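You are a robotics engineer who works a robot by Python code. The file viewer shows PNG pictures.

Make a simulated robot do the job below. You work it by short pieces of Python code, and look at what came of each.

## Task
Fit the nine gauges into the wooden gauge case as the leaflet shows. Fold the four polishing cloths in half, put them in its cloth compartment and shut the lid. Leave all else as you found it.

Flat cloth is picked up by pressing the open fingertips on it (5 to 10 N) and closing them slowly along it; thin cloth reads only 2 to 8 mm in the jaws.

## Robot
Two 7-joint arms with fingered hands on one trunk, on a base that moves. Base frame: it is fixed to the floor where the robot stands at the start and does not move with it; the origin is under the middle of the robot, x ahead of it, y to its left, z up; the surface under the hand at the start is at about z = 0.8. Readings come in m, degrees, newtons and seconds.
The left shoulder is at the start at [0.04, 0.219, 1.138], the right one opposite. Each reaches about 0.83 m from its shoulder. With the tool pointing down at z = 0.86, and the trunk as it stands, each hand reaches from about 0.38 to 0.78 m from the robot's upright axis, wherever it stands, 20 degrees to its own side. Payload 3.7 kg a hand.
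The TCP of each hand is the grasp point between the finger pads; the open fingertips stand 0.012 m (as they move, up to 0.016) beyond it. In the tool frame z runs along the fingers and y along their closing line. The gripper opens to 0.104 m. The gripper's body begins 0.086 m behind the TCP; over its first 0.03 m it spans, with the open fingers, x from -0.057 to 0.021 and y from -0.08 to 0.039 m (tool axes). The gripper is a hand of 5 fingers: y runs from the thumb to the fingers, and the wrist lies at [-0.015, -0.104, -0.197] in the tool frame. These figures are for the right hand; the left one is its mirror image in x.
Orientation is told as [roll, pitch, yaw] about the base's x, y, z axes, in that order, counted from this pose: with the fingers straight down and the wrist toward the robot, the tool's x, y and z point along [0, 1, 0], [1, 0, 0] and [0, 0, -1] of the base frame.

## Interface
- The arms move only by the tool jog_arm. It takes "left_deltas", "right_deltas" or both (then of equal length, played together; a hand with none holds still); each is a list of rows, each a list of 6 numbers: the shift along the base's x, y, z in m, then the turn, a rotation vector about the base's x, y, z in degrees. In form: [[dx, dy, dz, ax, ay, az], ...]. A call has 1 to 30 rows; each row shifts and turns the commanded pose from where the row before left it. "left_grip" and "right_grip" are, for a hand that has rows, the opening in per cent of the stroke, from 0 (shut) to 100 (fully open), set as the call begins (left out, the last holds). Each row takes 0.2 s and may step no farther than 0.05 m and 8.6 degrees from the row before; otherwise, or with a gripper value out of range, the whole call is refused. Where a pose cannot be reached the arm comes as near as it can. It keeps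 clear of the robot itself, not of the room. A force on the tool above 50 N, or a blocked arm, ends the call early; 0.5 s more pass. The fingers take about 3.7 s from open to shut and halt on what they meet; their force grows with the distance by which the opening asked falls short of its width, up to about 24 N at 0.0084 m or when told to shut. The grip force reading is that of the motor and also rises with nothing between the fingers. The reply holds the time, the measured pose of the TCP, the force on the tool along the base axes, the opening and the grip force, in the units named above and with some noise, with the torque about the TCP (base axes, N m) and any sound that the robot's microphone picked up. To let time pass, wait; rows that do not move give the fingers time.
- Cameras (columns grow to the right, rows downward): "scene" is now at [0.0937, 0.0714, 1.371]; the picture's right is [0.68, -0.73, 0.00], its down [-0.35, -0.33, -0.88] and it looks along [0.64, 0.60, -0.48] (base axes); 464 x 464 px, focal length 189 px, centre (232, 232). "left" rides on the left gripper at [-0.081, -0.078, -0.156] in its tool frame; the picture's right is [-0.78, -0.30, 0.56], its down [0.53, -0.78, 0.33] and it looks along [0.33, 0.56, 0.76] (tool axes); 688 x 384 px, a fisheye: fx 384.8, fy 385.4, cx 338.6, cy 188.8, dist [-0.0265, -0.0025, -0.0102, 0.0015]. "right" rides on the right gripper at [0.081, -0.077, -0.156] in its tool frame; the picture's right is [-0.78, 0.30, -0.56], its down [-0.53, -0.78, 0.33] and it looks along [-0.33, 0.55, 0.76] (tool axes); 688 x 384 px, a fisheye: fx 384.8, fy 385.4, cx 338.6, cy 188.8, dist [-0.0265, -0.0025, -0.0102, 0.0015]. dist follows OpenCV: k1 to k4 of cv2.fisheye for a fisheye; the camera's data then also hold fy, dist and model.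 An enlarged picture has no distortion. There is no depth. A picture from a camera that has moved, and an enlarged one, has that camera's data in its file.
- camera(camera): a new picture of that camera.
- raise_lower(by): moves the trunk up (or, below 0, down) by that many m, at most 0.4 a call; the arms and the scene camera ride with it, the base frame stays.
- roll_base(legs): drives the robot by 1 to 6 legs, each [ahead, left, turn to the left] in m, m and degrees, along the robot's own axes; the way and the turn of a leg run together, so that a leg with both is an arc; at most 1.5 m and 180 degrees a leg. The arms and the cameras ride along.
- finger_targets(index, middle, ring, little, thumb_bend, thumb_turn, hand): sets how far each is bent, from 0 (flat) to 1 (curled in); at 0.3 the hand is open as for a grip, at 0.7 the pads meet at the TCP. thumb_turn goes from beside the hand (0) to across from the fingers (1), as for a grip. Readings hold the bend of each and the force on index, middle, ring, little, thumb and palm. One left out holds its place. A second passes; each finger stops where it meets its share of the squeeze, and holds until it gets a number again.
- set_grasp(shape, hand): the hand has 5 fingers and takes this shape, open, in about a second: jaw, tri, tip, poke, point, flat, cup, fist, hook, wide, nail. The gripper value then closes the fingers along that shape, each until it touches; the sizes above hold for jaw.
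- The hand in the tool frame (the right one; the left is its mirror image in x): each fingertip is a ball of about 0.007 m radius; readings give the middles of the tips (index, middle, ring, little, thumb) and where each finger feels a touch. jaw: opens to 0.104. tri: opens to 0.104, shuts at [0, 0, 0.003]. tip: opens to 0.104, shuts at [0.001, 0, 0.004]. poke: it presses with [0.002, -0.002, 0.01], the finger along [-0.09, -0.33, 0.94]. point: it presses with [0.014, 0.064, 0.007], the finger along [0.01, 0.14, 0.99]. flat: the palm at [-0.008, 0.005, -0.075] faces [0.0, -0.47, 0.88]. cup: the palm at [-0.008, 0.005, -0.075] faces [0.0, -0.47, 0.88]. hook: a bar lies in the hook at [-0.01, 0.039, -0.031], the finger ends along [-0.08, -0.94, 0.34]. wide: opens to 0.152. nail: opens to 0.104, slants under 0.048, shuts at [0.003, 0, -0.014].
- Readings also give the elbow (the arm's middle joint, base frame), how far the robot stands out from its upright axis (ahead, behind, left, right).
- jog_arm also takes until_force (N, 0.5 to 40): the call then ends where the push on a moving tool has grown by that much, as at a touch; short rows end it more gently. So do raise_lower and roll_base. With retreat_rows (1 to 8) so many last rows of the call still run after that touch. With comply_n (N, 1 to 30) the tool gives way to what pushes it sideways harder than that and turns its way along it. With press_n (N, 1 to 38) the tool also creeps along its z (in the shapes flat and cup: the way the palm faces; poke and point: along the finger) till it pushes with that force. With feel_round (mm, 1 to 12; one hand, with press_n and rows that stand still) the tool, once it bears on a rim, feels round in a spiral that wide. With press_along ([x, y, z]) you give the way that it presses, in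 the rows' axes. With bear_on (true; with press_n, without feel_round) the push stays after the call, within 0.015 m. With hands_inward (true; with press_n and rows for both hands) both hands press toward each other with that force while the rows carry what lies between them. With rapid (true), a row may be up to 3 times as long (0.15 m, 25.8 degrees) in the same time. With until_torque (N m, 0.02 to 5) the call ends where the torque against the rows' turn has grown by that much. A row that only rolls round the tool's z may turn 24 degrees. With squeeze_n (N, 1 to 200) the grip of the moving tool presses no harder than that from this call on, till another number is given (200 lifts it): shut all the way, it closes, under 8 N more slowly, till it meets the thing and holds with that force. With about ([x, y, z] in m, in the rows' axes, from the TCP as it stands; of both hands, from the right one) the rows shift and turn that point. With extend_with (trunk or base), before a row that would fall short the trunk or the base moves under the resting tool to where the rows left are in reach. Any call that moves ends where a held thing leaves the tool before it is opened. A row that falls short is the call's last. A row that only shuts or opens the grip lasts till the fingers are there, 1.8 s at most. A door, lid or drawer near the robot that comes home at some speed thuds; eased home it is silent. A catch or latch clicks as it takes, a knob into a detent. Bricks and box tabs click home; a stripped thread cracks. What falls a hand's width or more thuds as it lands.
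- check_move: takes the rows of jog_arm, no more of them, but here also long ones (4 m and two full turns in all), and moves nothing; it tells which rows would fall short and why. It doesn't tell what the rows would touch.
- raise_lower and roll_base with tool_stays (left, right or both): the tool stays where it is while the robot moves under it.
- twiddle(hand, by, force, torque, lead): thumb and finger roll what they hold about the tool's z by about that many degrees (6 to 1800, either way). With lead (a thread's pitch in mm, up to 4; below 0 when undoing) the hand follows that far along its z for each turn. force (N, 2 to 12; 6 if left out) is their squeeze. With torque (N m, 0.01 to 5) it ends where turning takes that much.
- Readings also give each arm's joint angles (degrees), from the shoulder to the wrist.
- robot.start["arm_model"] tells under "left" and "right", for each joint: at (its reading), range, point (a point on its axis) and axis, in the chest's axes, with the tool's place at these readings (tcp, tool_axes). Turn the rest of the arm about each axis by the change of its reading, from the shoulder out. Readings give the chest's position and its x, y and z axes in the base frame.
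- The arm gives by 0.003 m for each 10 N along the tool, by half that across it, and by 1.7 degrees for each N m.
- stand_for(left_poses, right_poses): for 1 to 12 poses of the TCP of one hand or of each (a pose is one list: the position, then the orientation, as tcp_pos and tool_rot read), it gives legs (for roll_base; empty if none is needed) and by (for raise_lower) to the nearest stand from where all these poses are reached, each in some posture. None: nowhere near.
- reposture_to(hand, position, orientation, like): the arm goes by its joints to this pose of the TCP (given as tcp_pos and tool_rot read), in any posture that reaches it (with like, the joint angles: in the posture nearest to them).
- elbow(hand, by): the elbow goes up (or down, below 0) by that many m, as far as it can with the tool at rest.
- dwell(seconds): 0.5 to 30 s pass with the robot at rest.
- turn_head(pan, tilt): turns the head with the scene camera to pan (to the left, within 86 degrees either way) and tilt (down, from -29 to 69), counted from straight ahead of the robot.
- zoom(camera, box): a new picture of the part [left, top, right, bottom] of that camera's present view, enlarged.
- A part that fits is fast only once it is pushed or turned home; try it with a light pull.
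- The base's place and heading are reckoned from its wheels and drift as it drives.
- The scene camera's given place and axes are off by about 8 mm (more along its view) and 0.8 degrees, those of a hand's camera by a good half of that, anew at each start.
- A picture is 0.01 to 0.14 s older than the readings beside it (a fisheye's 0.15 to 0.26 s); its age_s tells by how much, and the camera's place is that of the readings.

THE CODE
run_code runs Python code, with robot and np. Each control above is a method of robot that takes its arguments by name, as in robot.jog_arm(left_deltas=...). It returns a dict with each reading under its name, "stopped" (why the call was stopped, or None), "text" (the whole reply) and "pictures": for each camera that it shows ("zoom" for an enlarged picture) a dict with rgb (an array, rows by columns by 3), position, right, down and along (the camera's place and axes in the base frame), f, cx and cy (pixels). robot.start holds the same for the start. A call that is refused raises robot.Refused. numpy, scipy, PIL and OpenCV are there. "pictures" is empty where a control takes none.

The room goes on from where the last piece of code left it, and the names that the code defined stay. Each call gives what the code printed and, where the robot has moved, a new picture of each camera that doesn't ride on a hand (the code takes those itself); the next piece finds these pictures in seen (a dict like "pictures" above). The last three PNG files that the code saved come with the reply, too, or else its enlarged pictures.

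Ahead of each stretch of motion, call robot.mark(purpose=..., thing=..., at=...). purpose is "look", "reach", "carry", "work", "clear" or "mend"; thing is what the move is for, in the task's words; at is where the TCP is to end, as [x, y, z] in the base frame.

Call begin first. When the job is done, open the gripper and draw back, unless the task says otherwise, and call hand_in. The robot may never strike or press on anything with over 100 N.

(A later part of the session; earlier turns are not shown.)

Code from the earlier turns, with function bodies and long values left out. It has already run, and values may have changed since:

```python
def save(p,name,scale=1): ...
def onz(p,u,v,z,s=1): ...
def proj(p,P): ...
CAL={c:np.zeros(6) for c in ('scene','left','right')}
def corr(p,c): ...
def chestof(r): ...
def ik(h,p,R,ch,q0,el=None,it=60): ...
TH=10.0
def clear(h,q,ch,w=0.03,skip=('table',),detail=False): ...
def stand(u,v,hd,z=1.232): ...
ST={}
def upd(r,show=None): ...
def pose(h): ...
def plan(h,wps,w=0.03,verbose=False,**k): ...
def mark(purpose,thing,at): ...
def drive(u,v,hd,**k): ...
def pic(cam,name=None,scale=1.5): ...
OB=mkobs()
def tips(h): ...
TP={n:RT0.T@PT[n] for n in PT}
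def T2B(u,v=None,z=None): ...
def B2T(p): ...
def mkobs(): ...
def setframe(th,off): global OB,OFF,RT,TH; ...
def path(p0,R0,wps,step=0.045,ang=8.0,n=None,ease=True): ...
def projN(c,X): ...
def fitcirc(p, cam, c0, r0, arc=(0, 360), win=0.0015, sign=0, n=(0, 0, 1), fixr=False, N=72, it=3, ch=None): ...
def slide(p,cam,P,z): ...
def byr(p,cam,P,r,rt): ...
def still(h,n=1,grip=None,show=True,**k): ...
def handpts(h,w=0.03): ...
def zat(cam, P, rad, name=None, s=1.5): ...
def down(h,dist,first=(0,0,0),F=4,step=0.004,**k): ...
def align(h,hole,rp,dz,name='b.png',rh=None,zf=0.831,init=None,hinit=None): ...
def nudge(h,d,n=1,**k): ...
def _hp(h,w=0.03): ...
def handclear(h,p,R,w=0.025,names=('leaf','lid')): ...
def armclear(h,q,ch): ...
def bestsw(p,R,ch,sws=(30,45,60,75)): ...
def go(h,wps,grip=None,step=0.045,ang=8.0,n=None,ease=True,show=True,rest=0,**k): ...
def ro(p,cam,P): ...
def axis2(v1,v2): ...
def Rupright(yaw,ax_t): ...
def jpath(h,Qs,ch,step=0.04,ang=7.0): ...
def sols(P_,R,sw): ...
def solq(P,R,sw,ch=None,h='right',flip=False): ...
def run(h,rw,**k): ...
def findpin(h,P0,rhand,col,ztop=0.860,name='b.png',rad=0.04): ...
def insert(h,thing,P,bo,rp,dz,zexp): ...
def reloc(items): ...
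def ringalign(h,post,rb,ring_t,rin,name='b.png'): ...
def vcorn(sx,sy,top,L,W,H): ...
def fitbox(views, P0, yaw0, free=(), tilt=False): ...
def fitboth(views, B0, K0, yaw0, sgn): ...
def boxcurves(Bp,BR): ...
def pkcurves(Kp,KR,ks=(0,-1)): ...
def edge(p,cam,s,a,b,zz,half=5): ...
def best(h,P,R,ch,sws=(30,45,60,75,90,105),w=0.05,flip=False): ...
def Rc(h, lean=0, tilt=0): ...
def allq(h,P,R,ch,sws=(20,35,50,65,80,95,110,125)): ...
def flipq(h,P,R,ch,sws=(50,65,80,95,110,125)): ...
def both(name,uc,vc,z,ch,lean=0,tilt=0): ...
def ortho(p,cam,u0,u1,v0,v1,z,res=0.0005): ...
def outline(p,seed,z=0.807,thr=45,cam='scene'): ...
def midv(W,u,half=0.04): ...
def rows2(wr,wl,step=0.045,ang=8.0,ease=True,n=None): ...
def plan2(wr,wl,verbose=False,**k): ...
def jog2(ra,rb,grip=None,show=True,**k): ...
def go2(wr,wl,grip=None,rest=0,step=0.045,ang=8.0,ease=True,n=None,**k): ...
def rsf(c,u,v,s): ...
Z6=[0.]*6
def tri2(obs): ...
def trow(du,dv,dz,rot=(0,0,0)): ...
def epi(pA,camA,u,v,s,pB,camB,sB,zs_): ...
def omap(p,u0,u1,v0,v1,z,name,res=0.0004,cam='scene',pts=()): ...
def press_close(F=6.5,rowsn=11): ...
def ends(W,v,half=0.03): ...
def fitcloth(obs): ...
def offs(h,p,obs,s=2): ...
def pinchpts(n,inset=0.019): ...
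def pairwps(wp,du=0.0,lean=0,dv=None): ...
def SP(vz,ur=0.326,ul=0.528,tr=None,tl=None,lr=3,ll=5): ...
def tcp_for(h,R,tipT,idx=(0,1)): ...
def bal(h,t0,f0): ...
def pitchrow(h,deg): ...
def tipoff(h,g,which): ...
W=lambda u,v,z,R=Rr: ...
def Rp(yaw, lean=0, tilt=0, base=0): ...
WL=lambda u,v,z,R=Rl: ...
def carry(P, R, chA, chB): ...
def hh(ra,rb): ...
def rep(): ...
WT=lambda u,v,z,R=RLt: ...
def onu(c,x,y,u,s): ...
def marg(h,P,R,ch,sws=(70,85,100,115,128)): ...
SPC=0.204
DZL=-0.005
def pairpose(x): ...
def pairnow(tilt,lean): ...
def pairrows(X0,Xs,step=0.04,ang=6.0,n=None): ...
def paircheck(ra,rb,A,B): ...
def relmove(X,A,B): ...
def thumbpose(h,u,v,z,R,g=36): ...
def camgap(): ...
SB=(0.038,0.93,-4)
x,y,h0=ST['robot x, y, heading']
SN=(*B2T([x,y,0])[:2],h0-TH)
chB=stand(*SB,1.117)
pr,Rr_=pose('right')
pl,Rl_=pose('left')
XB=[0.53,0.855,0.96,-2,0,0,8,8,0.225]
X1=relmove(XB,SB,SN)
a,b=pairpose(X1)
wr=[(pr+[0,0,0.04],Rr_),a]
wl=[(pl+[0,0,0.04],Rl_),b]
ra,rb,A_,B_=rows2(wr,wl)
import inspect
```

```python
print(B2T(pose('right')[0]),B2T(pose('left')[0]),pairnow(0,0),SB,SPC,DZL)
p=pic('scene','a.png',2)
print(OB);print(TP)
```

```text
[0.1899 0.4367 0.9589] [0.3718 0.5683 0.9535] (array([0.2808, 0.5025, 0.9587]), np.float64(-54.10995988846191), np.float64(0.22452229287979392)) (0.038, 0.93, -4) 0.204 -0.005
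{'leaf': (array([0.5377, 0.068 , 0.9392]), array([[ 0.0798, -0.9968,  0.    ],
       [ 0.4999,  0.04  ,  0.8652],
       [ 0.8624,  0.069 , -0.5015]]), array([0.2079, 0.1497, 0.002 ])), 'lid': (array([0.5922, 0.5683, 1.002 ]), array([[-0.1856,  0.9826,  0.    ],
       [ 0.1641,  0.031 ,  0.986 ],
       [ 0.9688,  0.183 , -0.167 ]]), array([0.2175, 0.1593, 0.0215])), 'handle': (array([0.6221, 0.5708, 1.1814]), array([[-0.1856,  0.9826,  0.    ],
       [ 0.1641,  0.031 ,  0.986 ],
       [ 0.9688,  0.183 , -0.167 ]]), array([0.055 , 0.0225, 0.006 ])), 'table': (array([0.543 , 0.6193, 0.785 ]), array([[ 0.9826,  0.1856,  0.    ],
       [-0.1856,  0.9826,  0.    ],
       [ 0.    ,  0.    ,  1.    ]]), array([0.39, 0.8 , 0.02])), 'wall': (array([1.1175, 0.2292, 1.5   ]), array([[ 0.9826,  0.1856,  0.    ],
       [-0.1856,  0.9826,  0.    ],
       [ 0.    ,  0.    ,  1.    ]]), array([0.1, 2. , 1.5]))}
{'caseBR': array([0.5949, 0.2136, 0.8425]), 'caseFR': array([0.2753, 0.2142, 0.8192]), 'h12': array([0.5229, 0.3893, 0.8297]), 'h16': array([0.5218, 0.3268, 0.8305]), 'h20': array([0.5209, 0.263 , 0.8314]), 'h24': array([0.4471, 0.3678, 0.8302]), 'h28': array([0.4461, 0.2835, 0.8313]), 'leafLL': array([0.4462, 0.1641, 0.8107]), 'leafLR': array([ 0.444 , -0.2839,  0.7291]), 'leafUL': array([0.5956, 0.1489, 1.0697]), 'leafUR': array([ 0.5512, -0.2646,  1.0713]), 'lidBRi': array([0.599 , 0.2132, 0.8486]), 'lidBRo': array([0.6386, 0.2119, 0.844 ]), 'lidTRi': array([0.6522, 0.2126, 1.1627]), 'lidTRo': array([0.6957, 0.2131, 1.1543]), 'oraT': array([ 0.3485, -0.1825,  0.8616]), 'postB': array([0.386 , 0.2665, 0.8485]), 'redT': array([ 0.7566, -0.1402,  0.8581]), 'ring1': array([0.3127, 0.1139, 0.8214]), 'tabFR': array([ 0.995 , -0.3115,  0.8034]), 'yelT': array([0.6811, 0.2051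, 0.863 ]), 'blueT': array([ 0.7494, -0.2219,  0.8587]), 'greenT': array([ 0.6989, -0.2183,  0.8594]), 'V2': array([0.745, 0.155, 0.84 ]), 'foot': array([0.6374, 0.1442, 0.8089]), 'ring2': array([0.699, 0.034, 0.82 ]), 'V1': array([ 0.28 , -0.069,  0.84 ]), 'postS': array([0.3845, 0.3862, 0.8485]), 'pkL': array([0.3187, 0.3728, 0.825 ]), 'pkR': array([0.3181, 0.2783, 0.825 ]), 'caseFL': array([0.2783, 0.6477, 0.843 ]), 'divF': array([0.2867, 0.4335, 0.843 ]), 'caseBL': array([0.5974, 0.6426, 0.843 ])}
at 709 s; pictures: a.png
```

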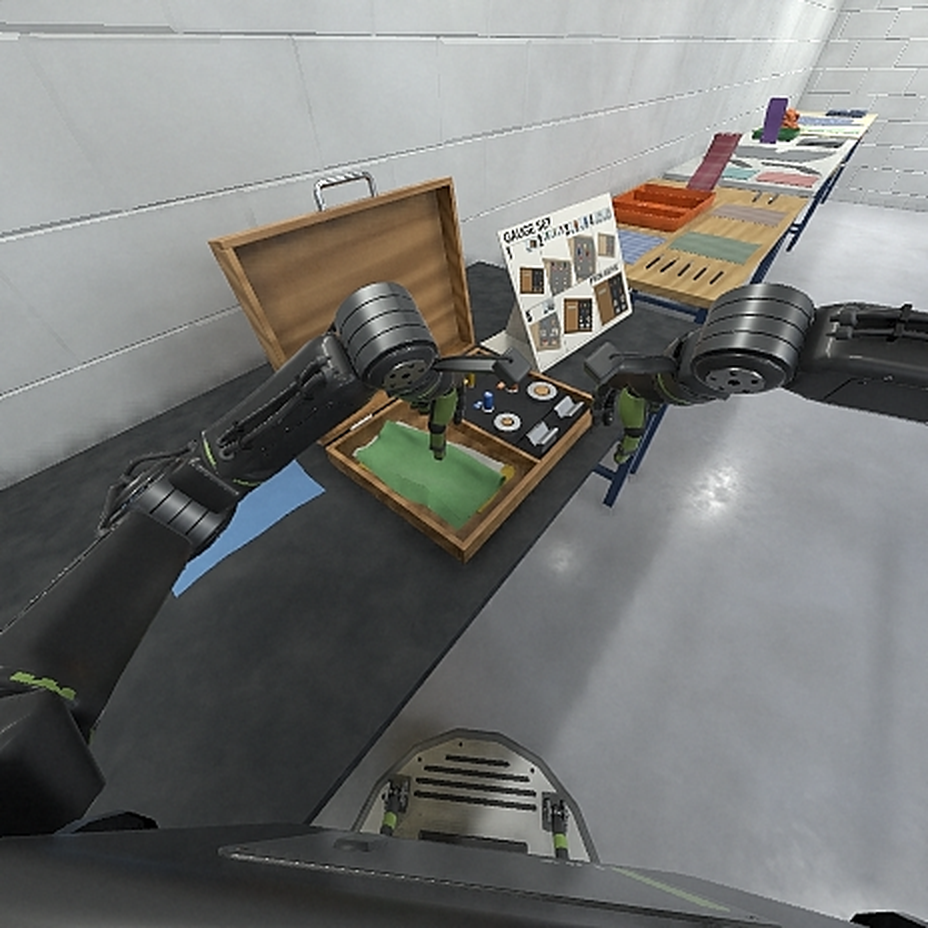

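```python
for hd in np.linspace(-56,-4,8):
    ch=stand(0.038,0.933,hd,ST['chest position'][2])
    print(round(hd),clear('right',np.array(ST['right_joint angles']),ch),clear('left',np.array(ST['left_joint angles']),ch))
mark('reach','blue polishing cloth',T2B(0.53,0.855,0.96))
drive(*SB)
p=pic('scene','a.png',2)
print(B2T(pose('right')[0]),B2T(pose('left')[0]))
```

```text
-56 (np.float64(0.32500913920123137), 'table/arm') (np.float64(0.13123654835133033), 'table/arm')
-49 (np.float64(0.3120488771073899), 'table/arm') (np.float64(0.13123654835133033), 'table/arm')
-41 (np.float64(0.2646464621026564), 'lid/hand') (np.float64(0.10873010257133342), 'lid/hand')
-34 (np.float64(0.20933305467073865), 'lid/hand') (np.float64(0.10844870603670118), 'lid/hand')
-26 (np.float64(0.16003393589195714), 'lid/hand') (np.float64(0.12775259353008558), 'lid/hand')
-19 (np.float64(0.11757665919553452), 'lid/hand') (np.float64(0.13123654835133033), 'table/arm')
-11 (np.float64(0.08664405787309025), 'lid/hand') (np.float64(0.13123654835133033), 'table/arm')
-4 (np.float64(0.07701754252207295), 'lid/hand') (np.float64(0.13123654835133033), 'table/arm')
base [0.0353 0.9284] -5.79809387487998 t 712.0
[0.5166 0.7275 0.9596] [0.5331 0.9511 0.9539]
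at 712 s; pictures: scene, a.png
```

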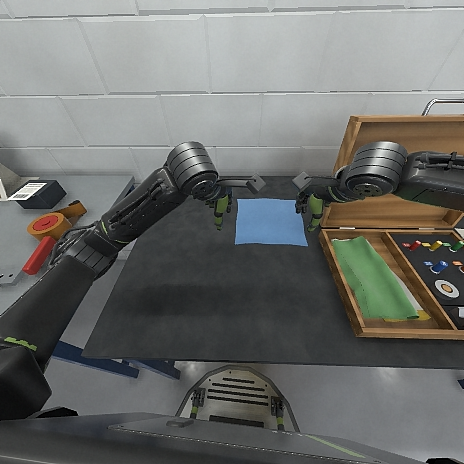

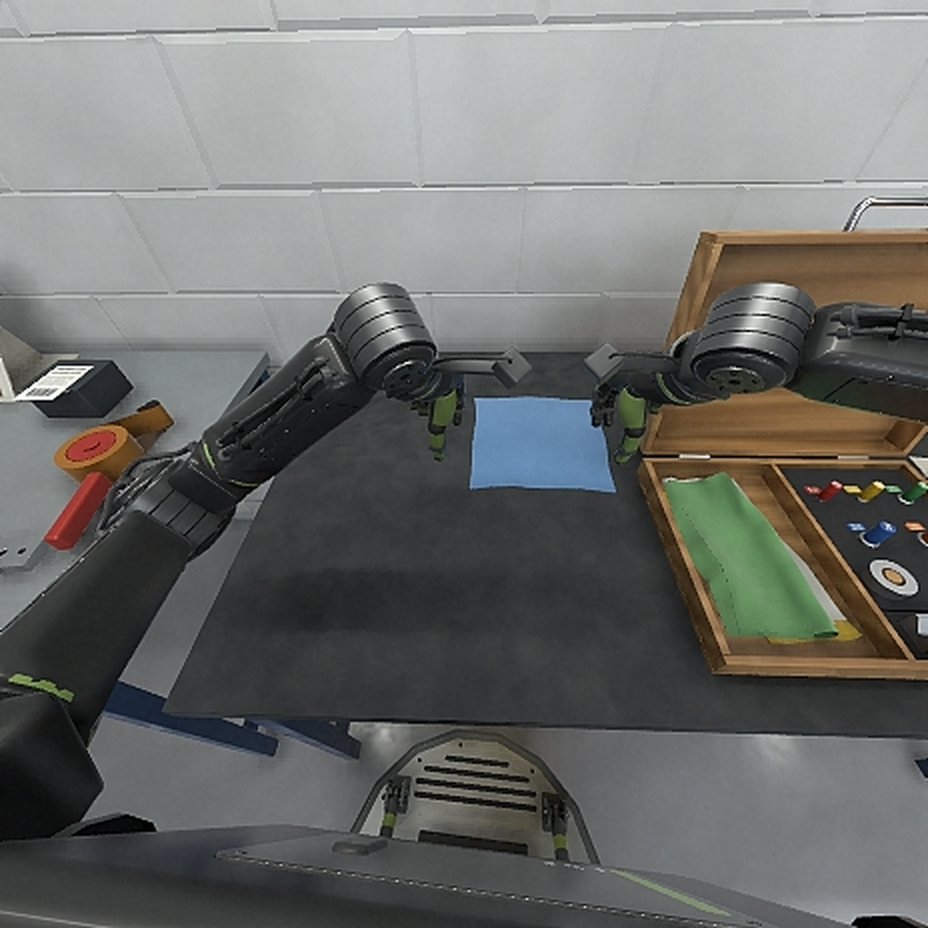

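```python
pa=robot.zoom(camera='scene',box=[304,204,464,364])['pictures']['zoom'];save(pa,'a.png',2)
pb=robot.zoom(camera='scene',box=[220,170,330,280])['pictures']['zoom'];save(pb,'b.png',2)
print(pa['rgb'].shape)
c=corr(pa,CAL['scene'])
for k in ['postB','postS','caseFL','divF','caseBL']:
    print(k,np.array(proj(c,T2B(*TP[k])))*2)
```

```text
(464, 464, 3)
postB [1033.53    446.7403]
postS [773.0678 454.0264]
caseFL [297.8341 719.2469]
divF [826.1583 687.8679]
caseBL [ 61.9508 134.3065]
at 712 s; pictures: a.png, b.png
```

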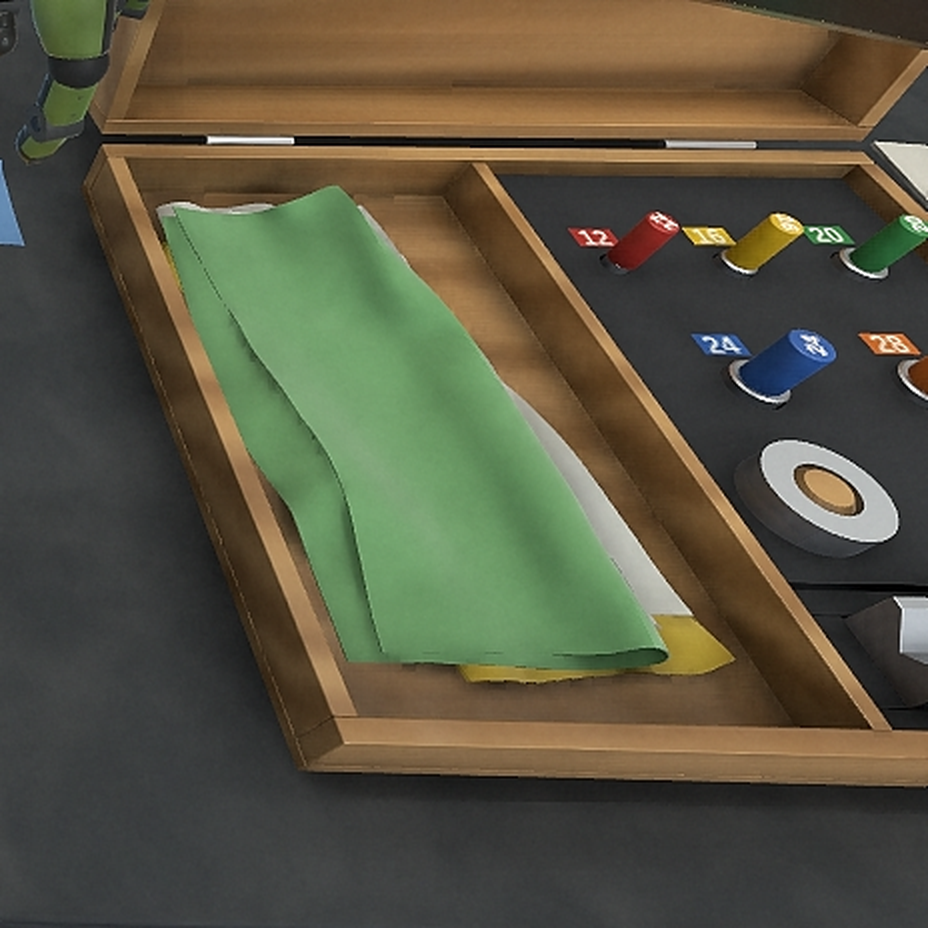

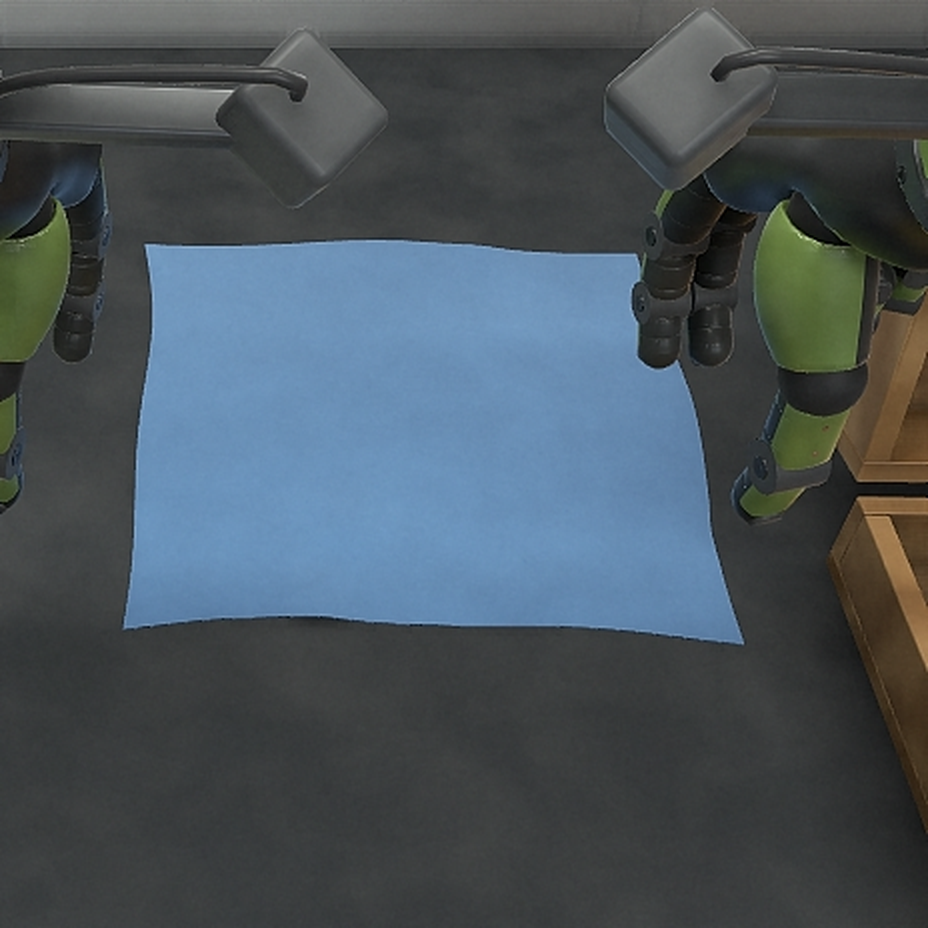

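```python
reloc([('caseFL','scene',pa,343,743,2),('divF','scene',pa,873,729,2),('caseBL','scene',pa,105,144,2),('postS','scene',pa,828,489,2)])
c=corr(pb,CAL['scene'])
for n,(x,y) in dict(NL=(124,629),NR=(744,644),FR=(637,254),FL=(146,244),L=(140,420),R=(700,425),N=(430,623),F=(390,240)).items():
    print(n,B2T(onz(c,x,y,0.806,2)))
print(B2T(pose('right')[0]),B2T(pose('left')[0]))
```

```text
frame [8.8042 0.008  0.0184] was 10.69809387487998 [0.0366 0.025 ] res mm [2.5 3.2 1.  1.6]
base [0.0338 0.9312] -3.9041761128154118
NL [0.5555 0.9375 0.806 ]
NR [0.5508 0.6893 0.806 ]
FR [0.8008 0.6809 0.806 ]
FL [0.8075 0.9293 0.806 ]
L [0.6776 0.9317 0.806 ]
R [0.6767 0.6778 0.806 ]
N [0.5601 0.8133 0.806 ]
F [0.8115 0.8044 0.806 ]
[0.5215 0.7463 0.9596] [0.5306 0.9703 0.9539]
at 712 s; pictures: none, as the robot has not moved
```

```python
RR=Rp(9,-2,0,-1.5);RL=Rp(-7,1,0,-1.5)
ch=chestof(ST)
for dv in (0.04,0.05,0.06,0.07):
    P=T2B(0.678,0.702+dv,0.813);q,e=ik('right',P,RR,ch,np.array(ST['right_joint angles']));print(dv,q.round(0),round(e,4),{k:round(v,3) for k,v in clear('right',q,ch,0.06,detail=True).items() if v<0.1})
    P2=T2B(0.682,0.910+dv,0.806);q,e=ik('left',P2,RL,ch,np.array(ST['left_joint angles']));print('   L',q.round(0),round(e,4),hh([(P,RR)],[(P2,RL)]))
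print(hh([(T2B(0.60,0.72,0.90),RR)],[(T2B(0.682,0.910,0.806),RL)]),hh([pose('right')],[(T2B(0.682,0.910,0.806),RL)]))
print(ST['right_joint angles'],ST['left_joint angles'],ST['chest position'])
```

```text
0.04 [  87.   26. -105.   68.   66.  -45.   44.] 0.0 {'lid/hand': np.float64(0.035), 'lid/arm': np.float64(0.042)}
   L [ 60.  13. -57.  67.  29. -71.  40.] 0.0 [np.float64(-0.001)]
0.05 [  87.   25. -105.   68.   66.  -46.   45.] 0.0 {'lid/hand': np.float64(0.045), 'lid/arm': np.float64(0.051)}
   L [ 60.  14. -56.  69.  29. -71.  40.] 0.0 [np.float64(-0.001)]
0.06 [  87.   24. -105.   68.   65.  -46.   46.] 0.0 {'lid/hand': np.float64(0.055), 'lid/arm': np.float64(0.06)}
   L [ 59.  15. -56.  70.  30. -71.  39.] 0.0 [np.float64(-0.001)]
0.07 [  87.   23. -105.   68.   65.  -47.   47.] 0.0 {'lid/hand': np.float64(0.065), 'lid/arm': np.float64(0.067)}
   L [ 59.  17. -55.  71.  30. -71.  38.] 0.0 [np.float64(-0.001)]
[np.float64(0.064)] [np.float64(0.046)]
[105.4, 48.1, -99.9, 115.0, 67.3, -67.8, 63.3] [63.2, 23.3, -49.4, 112.8, 39.2, -106.6, 53.4] [-0.0994, 0.9453, 1.1117]
at 712 s; pictures: none, as the robot has not moved
```

```python
print(hh([pose('right')],[pose('left')]))
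for tr,tl in ((9,7),(11,8),(12,9),(10,10)):
    A=(T2B(0.678,0.752,0.813),Rp(tr,-2,0,-1.5));B=(T2B(0.682,0.960,0.806),Rp(-tl,1,0,-1.5))
    print(tr,tl,hh([A],[B]))
```

```text
[np.float64(0.023)]
9 7 [np.float64(-0.001)]
11 8 [np.float64(0.004)]
12 9 [np.float64(0.007)]
10 10 [np.float64(0.005)]
at 712 s; pictures: none, as the robot has not moved
```

```python
RR=Rp(10,-2,0,-1.5);RL=Rp(-8,1,0,-1.5)
PL=T2B(0.682,0.911,0.812)
wl=[(T2B(0.655,0.925,0.875),RL),(T2B(0.682,0.911,0.828),RL),(PL,RL)]
ps=path(*pose('left'),wl);print(hh([pose('right')]*len(ps),ps));plan('left',wl)
mark('reach','blue polishing cloth',PL)
go('left',wl,grip=54,rest=2)
t0l=np.array(ST['left_torque']);f0l=np.array(ST['left_wrist_force']);print(t0l,f0l)
zat('left',PL,0.07,'a.png',2);p=zat('scene',T2B(0.68,0.85,0.81),0.16,'b.png',2)
```

```text
[np.float64(0.021), np.float64(0.032), np.float64(0.056), np.float64(0.06), np.float64(0.05), np.float64(0.044), np.float64(0.047)]
sim worst (np.float64(0.115), 'table/arm', 6) err 0.0 end q [ 62.   7. -58.  63.  28. -71.  41.] sw 127 rows 7
every row is in reach
left T [0.6823 0.9105 0.8114] rot [1.1, 0.4, -0.9] F [0.1, 0.5, 0.5] w 0.0568 gf 0.0 ff [0.0, 0.0, 0.1, 0.0, 0.0, 0.0] q [62.0, 6.4, -56.8, 62.3, 27.4, -71.7, 39.9] sw 129
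>> None ["left joints allow a turn about the tool's z of: [70.0, -60.0]"]
[-0.06  0.05 -0.03] [0.1 0.5 0.5]
at 714 s; pictures: scene, a.png, b.png
```

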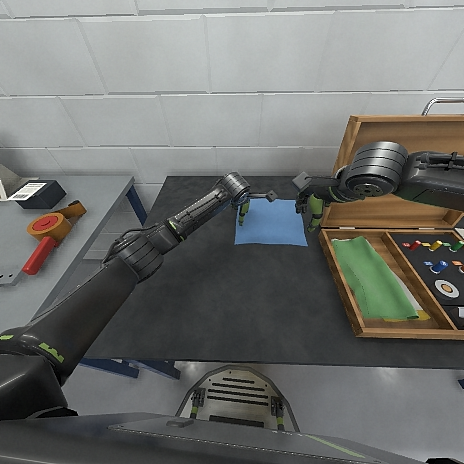

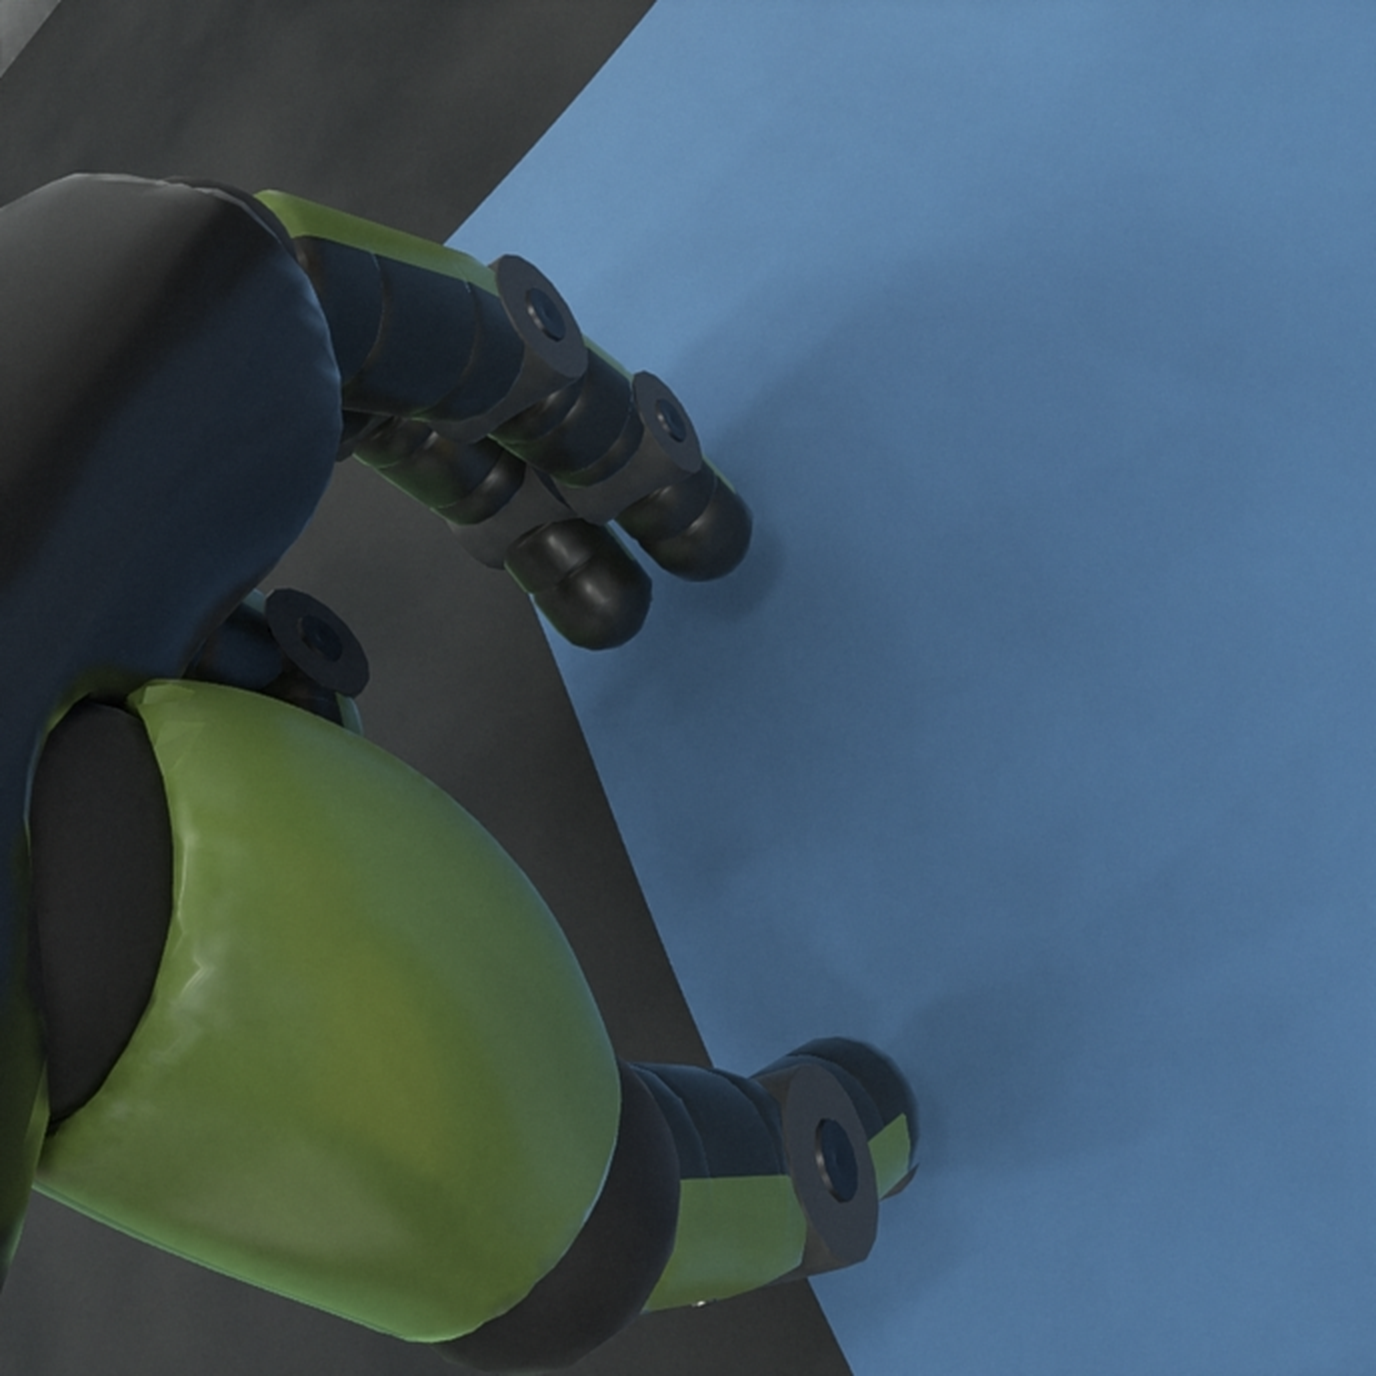

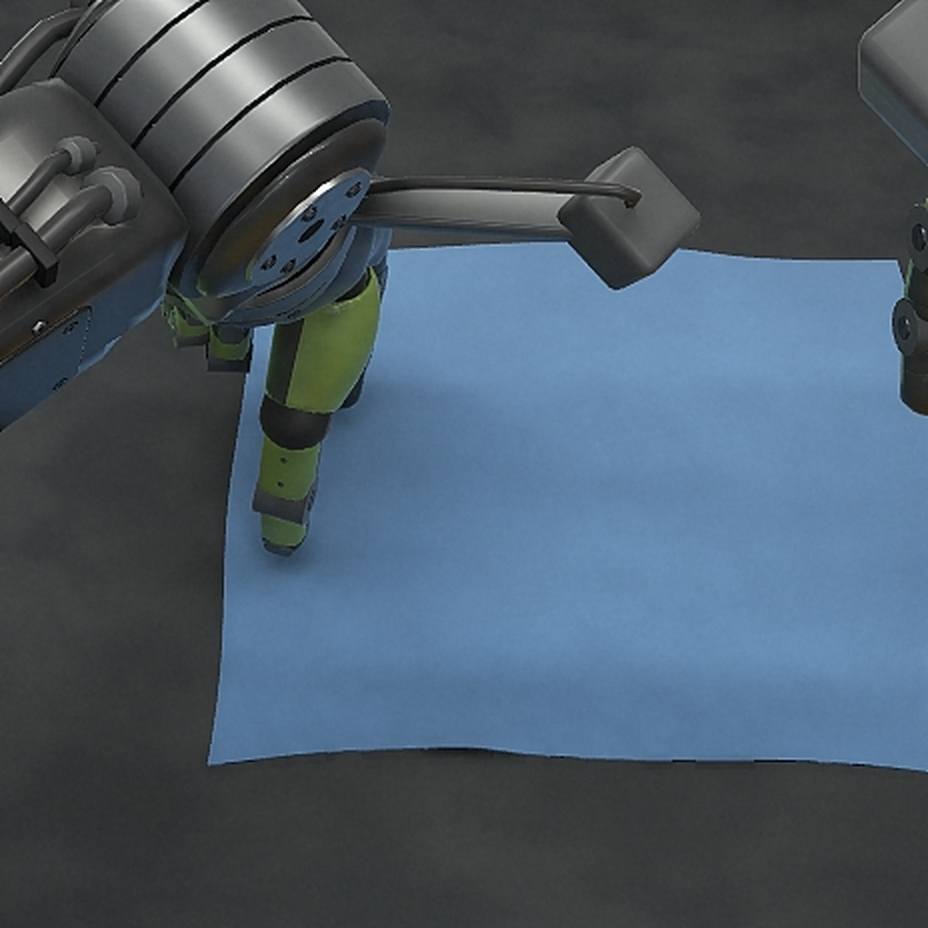

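```python
mark('work','blue polishing cloth',T2B(0.682,0.911,0.805))
still('left',7,press_n=6)
print(bal('left',t0l,f0l),np.array(ST['left_fingertips'])[[0,1,4]],ST.get('left_touch'))
zat('left',pose('left')[0],0.07,'a.png',1.5);
```

```text
left T [0.6824 0.9099 0.8049] rot [1.1, 0.0, -0.9] F [0.1, 1.1, 5.9] w 0.0561 gf 0.1 ff [0.0, 0.0, 0.1, 0.0, 0.0, 0.1] q [61.4, 6.2, -57.0, 61.8, 26.6, -70.6, 40.2] sw 129
>> None ["left joints allow a turn about the tool's z of: [60.0, -50.0]"]
(0.0024, -0.002, 5.4) [[-0.0084  0.0345  0.0033]
 [ 0.0077  0.0348  0.0046]
 [-0.0004 -0.0367  0.0034]] [None, None, None, None, [-0.0044, -0.0321, 0.0119]]
at 716 s; pictures: scene, a.png
```

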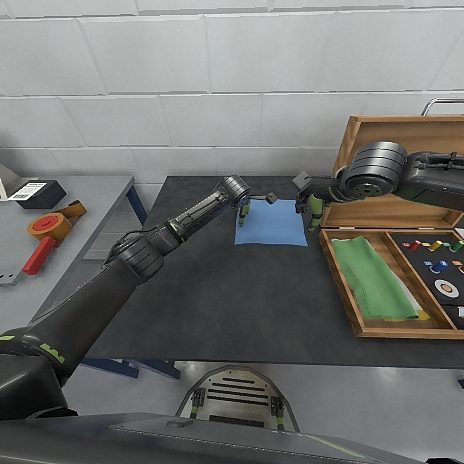

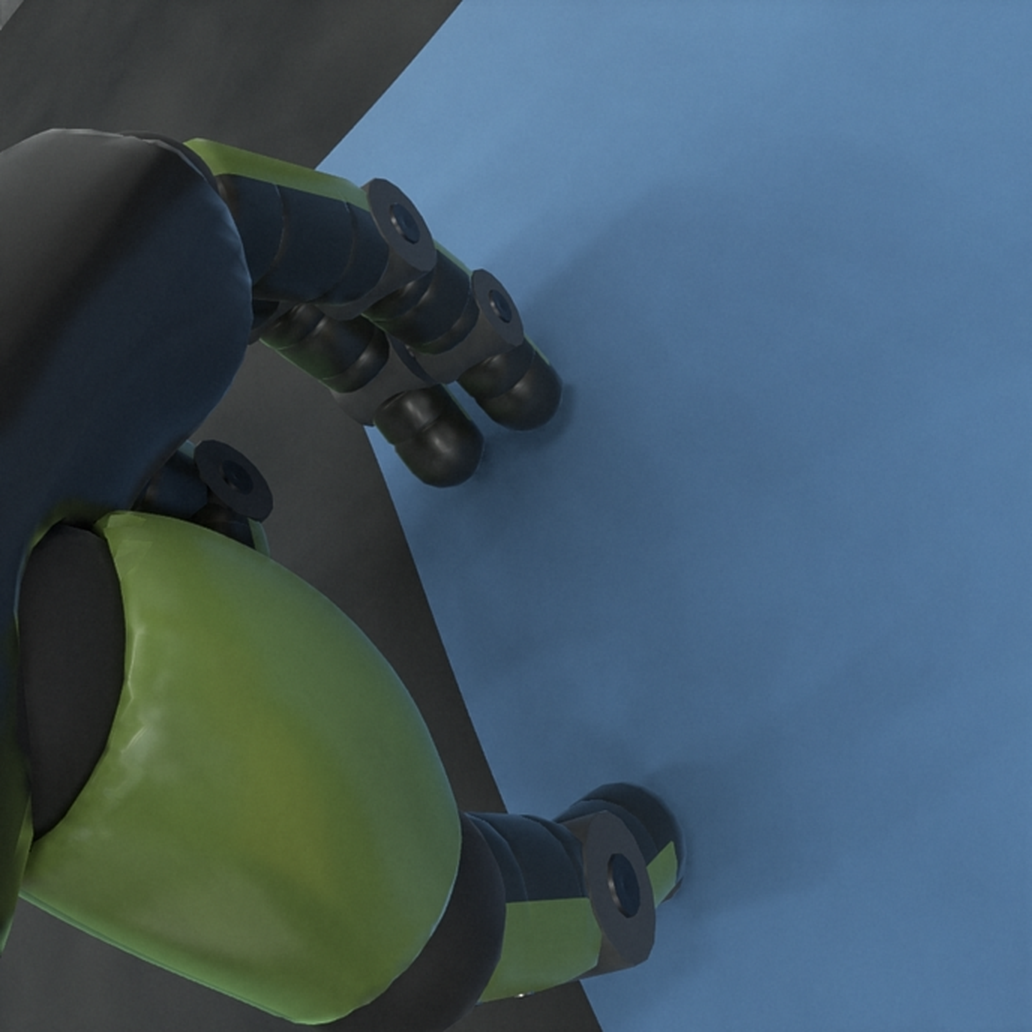

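```python
upd(robot.jog_arm(left_deltas=[pitchrow('left',0.15)]+[Z6]*2,press_n=7.5),'l')
print(bal('left',t0l,f0l))
still('left',6,grip=30,press_n=7.5,squeeze_n=7)
print(bal('left',t0l,f0l),np.array(ST['left_fingertips'])[[0,1,4]])
zat('left',pose('left')[0],0.07,'a.png',1.5);p=zat('scene',T2B(0.68,0.85,0.81),0.16,'b.png',2)
```

```text
left T [0.6823 0.9099 0.8052] rot [1.0, 0.3, -0.9] F [-0.7, 0.2, 8.2] w 0.0571 gf 0.1 ff [0.0, 0.0, 0.1, 0.0, 1.0, 0.0] q [61.5, 6.1, -56.8, 61.5, 27.0, -70.7, 39.8] sw 129
>> None ["left joints allow a turn about the tool's z of: [60.0, -50.0]"]
(0.0036, -0.0341, 7.7)
left T [0.6812 0.9098 0.8042] rot [1.0, 0.4, -1.0] F [-3.4, -0.1, 8.7] w 0.0297 gf 2.2 ff [0.0, 0.0, 0.0, 0.1, 2.4, 0.1] q [61.4, 6.1, -56.9, 61.5, 27.0, -70.6, 39.8] sw 129
>> None ["left joints allow a turn about the tool's z of: [60.0, -50.0]"]
(0.0026, -0.0239, 8.2) [[-0.008   0.0156  0.0023]
 [ 0.009   0.0163  0.0038]
 [ 0.0007 -0.0241  0.0024]]
at 718 s; pictures: scene, a.png, b.png
```

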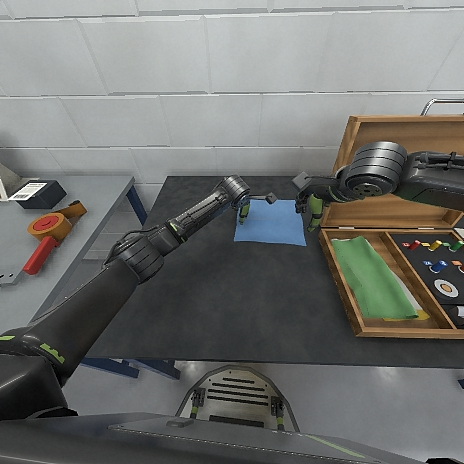

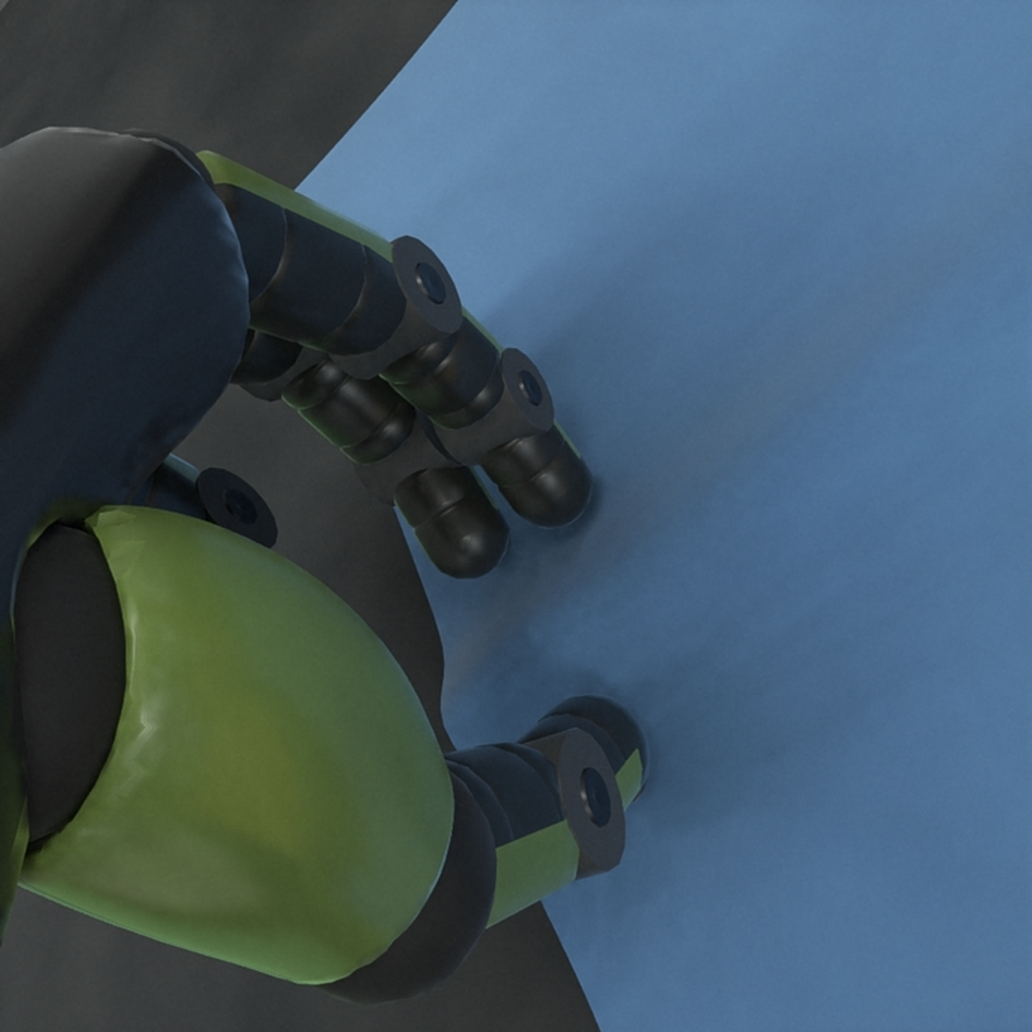

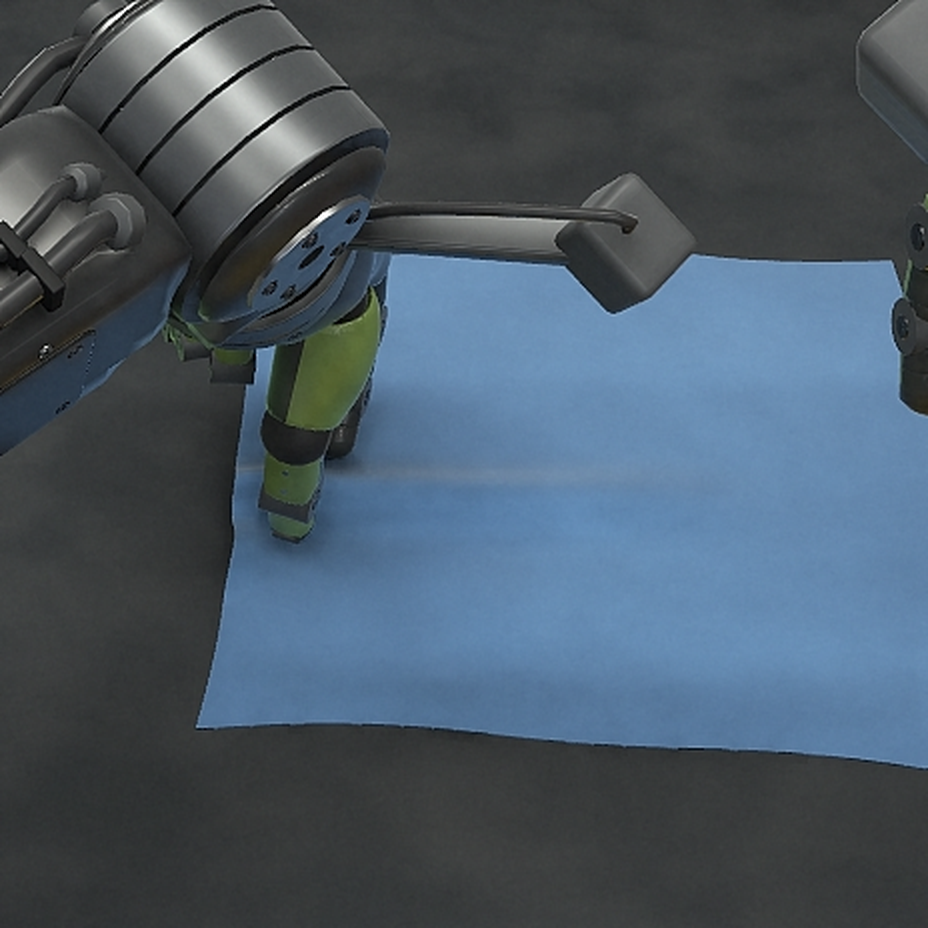

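```python
upd(robot.jog_arm(left_deltas=[pitchrow('left',0.6)]+[Z6]*2,press_n=7.5),'l')
print(bal('left',t0l,f0l),np.array(ST['left_fingertips'])[[0,1,4]])
pz=zat('left',pose('left')[0],0.06,'a.png',1.5);p=zat('right',pose('left')[0],0.08,'b.png',1.5)
```

```text
left T [0.6819 0.9096 0.8047] rot [0.7, 0.7, -1.1] F [-1.4, -0.2, 7.3] w 0.0271 gf 1.0 ff [0.1, 0.1, 0.0, 0.1, 0.5, 0.0] q [61.5, 6.0, -56.6, 61.1, 27.4, -70.6, 39.4] sw 129
>> None ["left joints allow a turn about the tool's z of: [60.0, -50.0]"]
(0.0008, -0.0036, 6.8) [[-0.008   0.0156  0.0023]
 [ 0.0088  0.0168  0.0029]
 [-0.0001 -0.0252  0.003 ]]
at 719 s; pictures: scene, a.png, b.png
```

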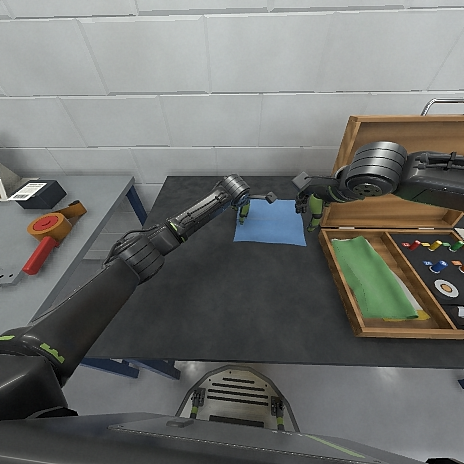

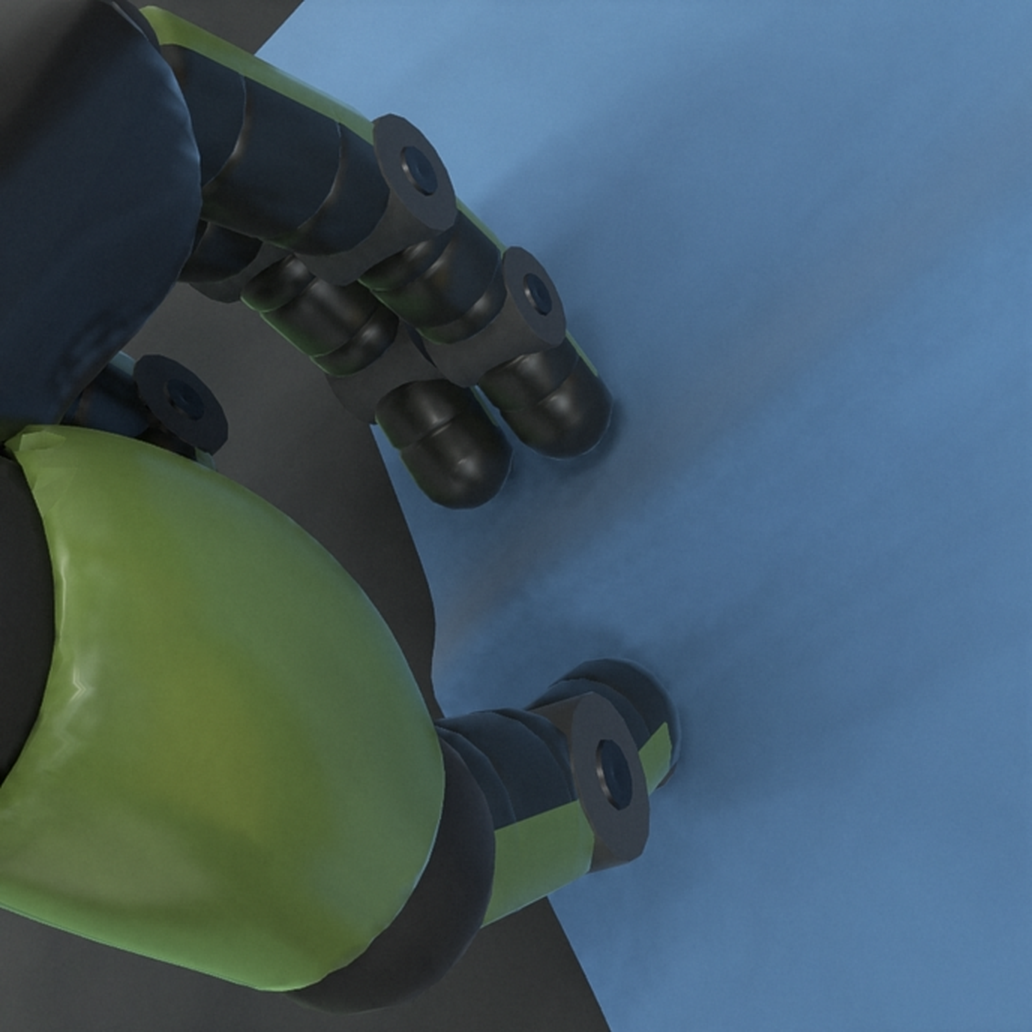

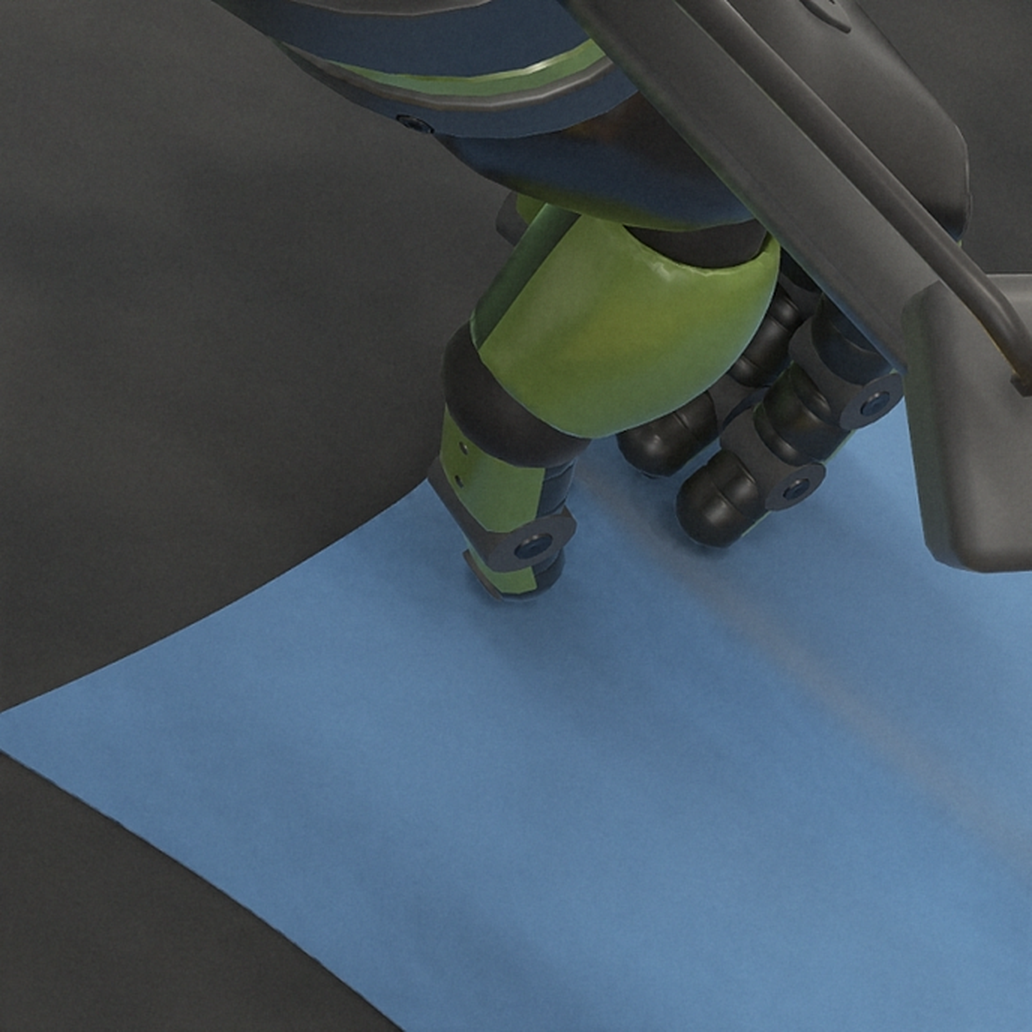

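```python
upd(robot.jog_arm(left_deltas=[pitchrow('left',0.25)]*2+[Z6]*3,left_grip=12,press_n=7,squeeze_n=7),'l')
print(bal('left',t0l,f0l),np.array(ST['left_fingertips'])[[0,1,4]])
pz=zat('left',pose('left')[0],0.06,'a.png',1.5);p=zat('right',pose('left')[0],0.08,'b.png',1.5)
```

```text
left T [0.6843 0.9095 0.8043] rot [1.0, 0.8, -0.5] F [3.8, 0.6, 6.0] w 0.0135 gf 5.4 ff [0.0, 0.0, 0.0, 0.0, 0.0, 0.0] q [61.8, 5.6, -56.7, 60.3, 27.1, -70.8, 39.7] sw 129
>> None ["left joints allow a turn about the tool's z of: [60.0, -50.0]"]
(-0.0076, 0.015, 5.5) [[-0.0094  0.0114  0.0033]
 [ 0.009   0.0083  0.0018]
 [-0.0009 -0.0091 -0.0001]]
at 721 s; pictures: scene, a.png, b.png
```

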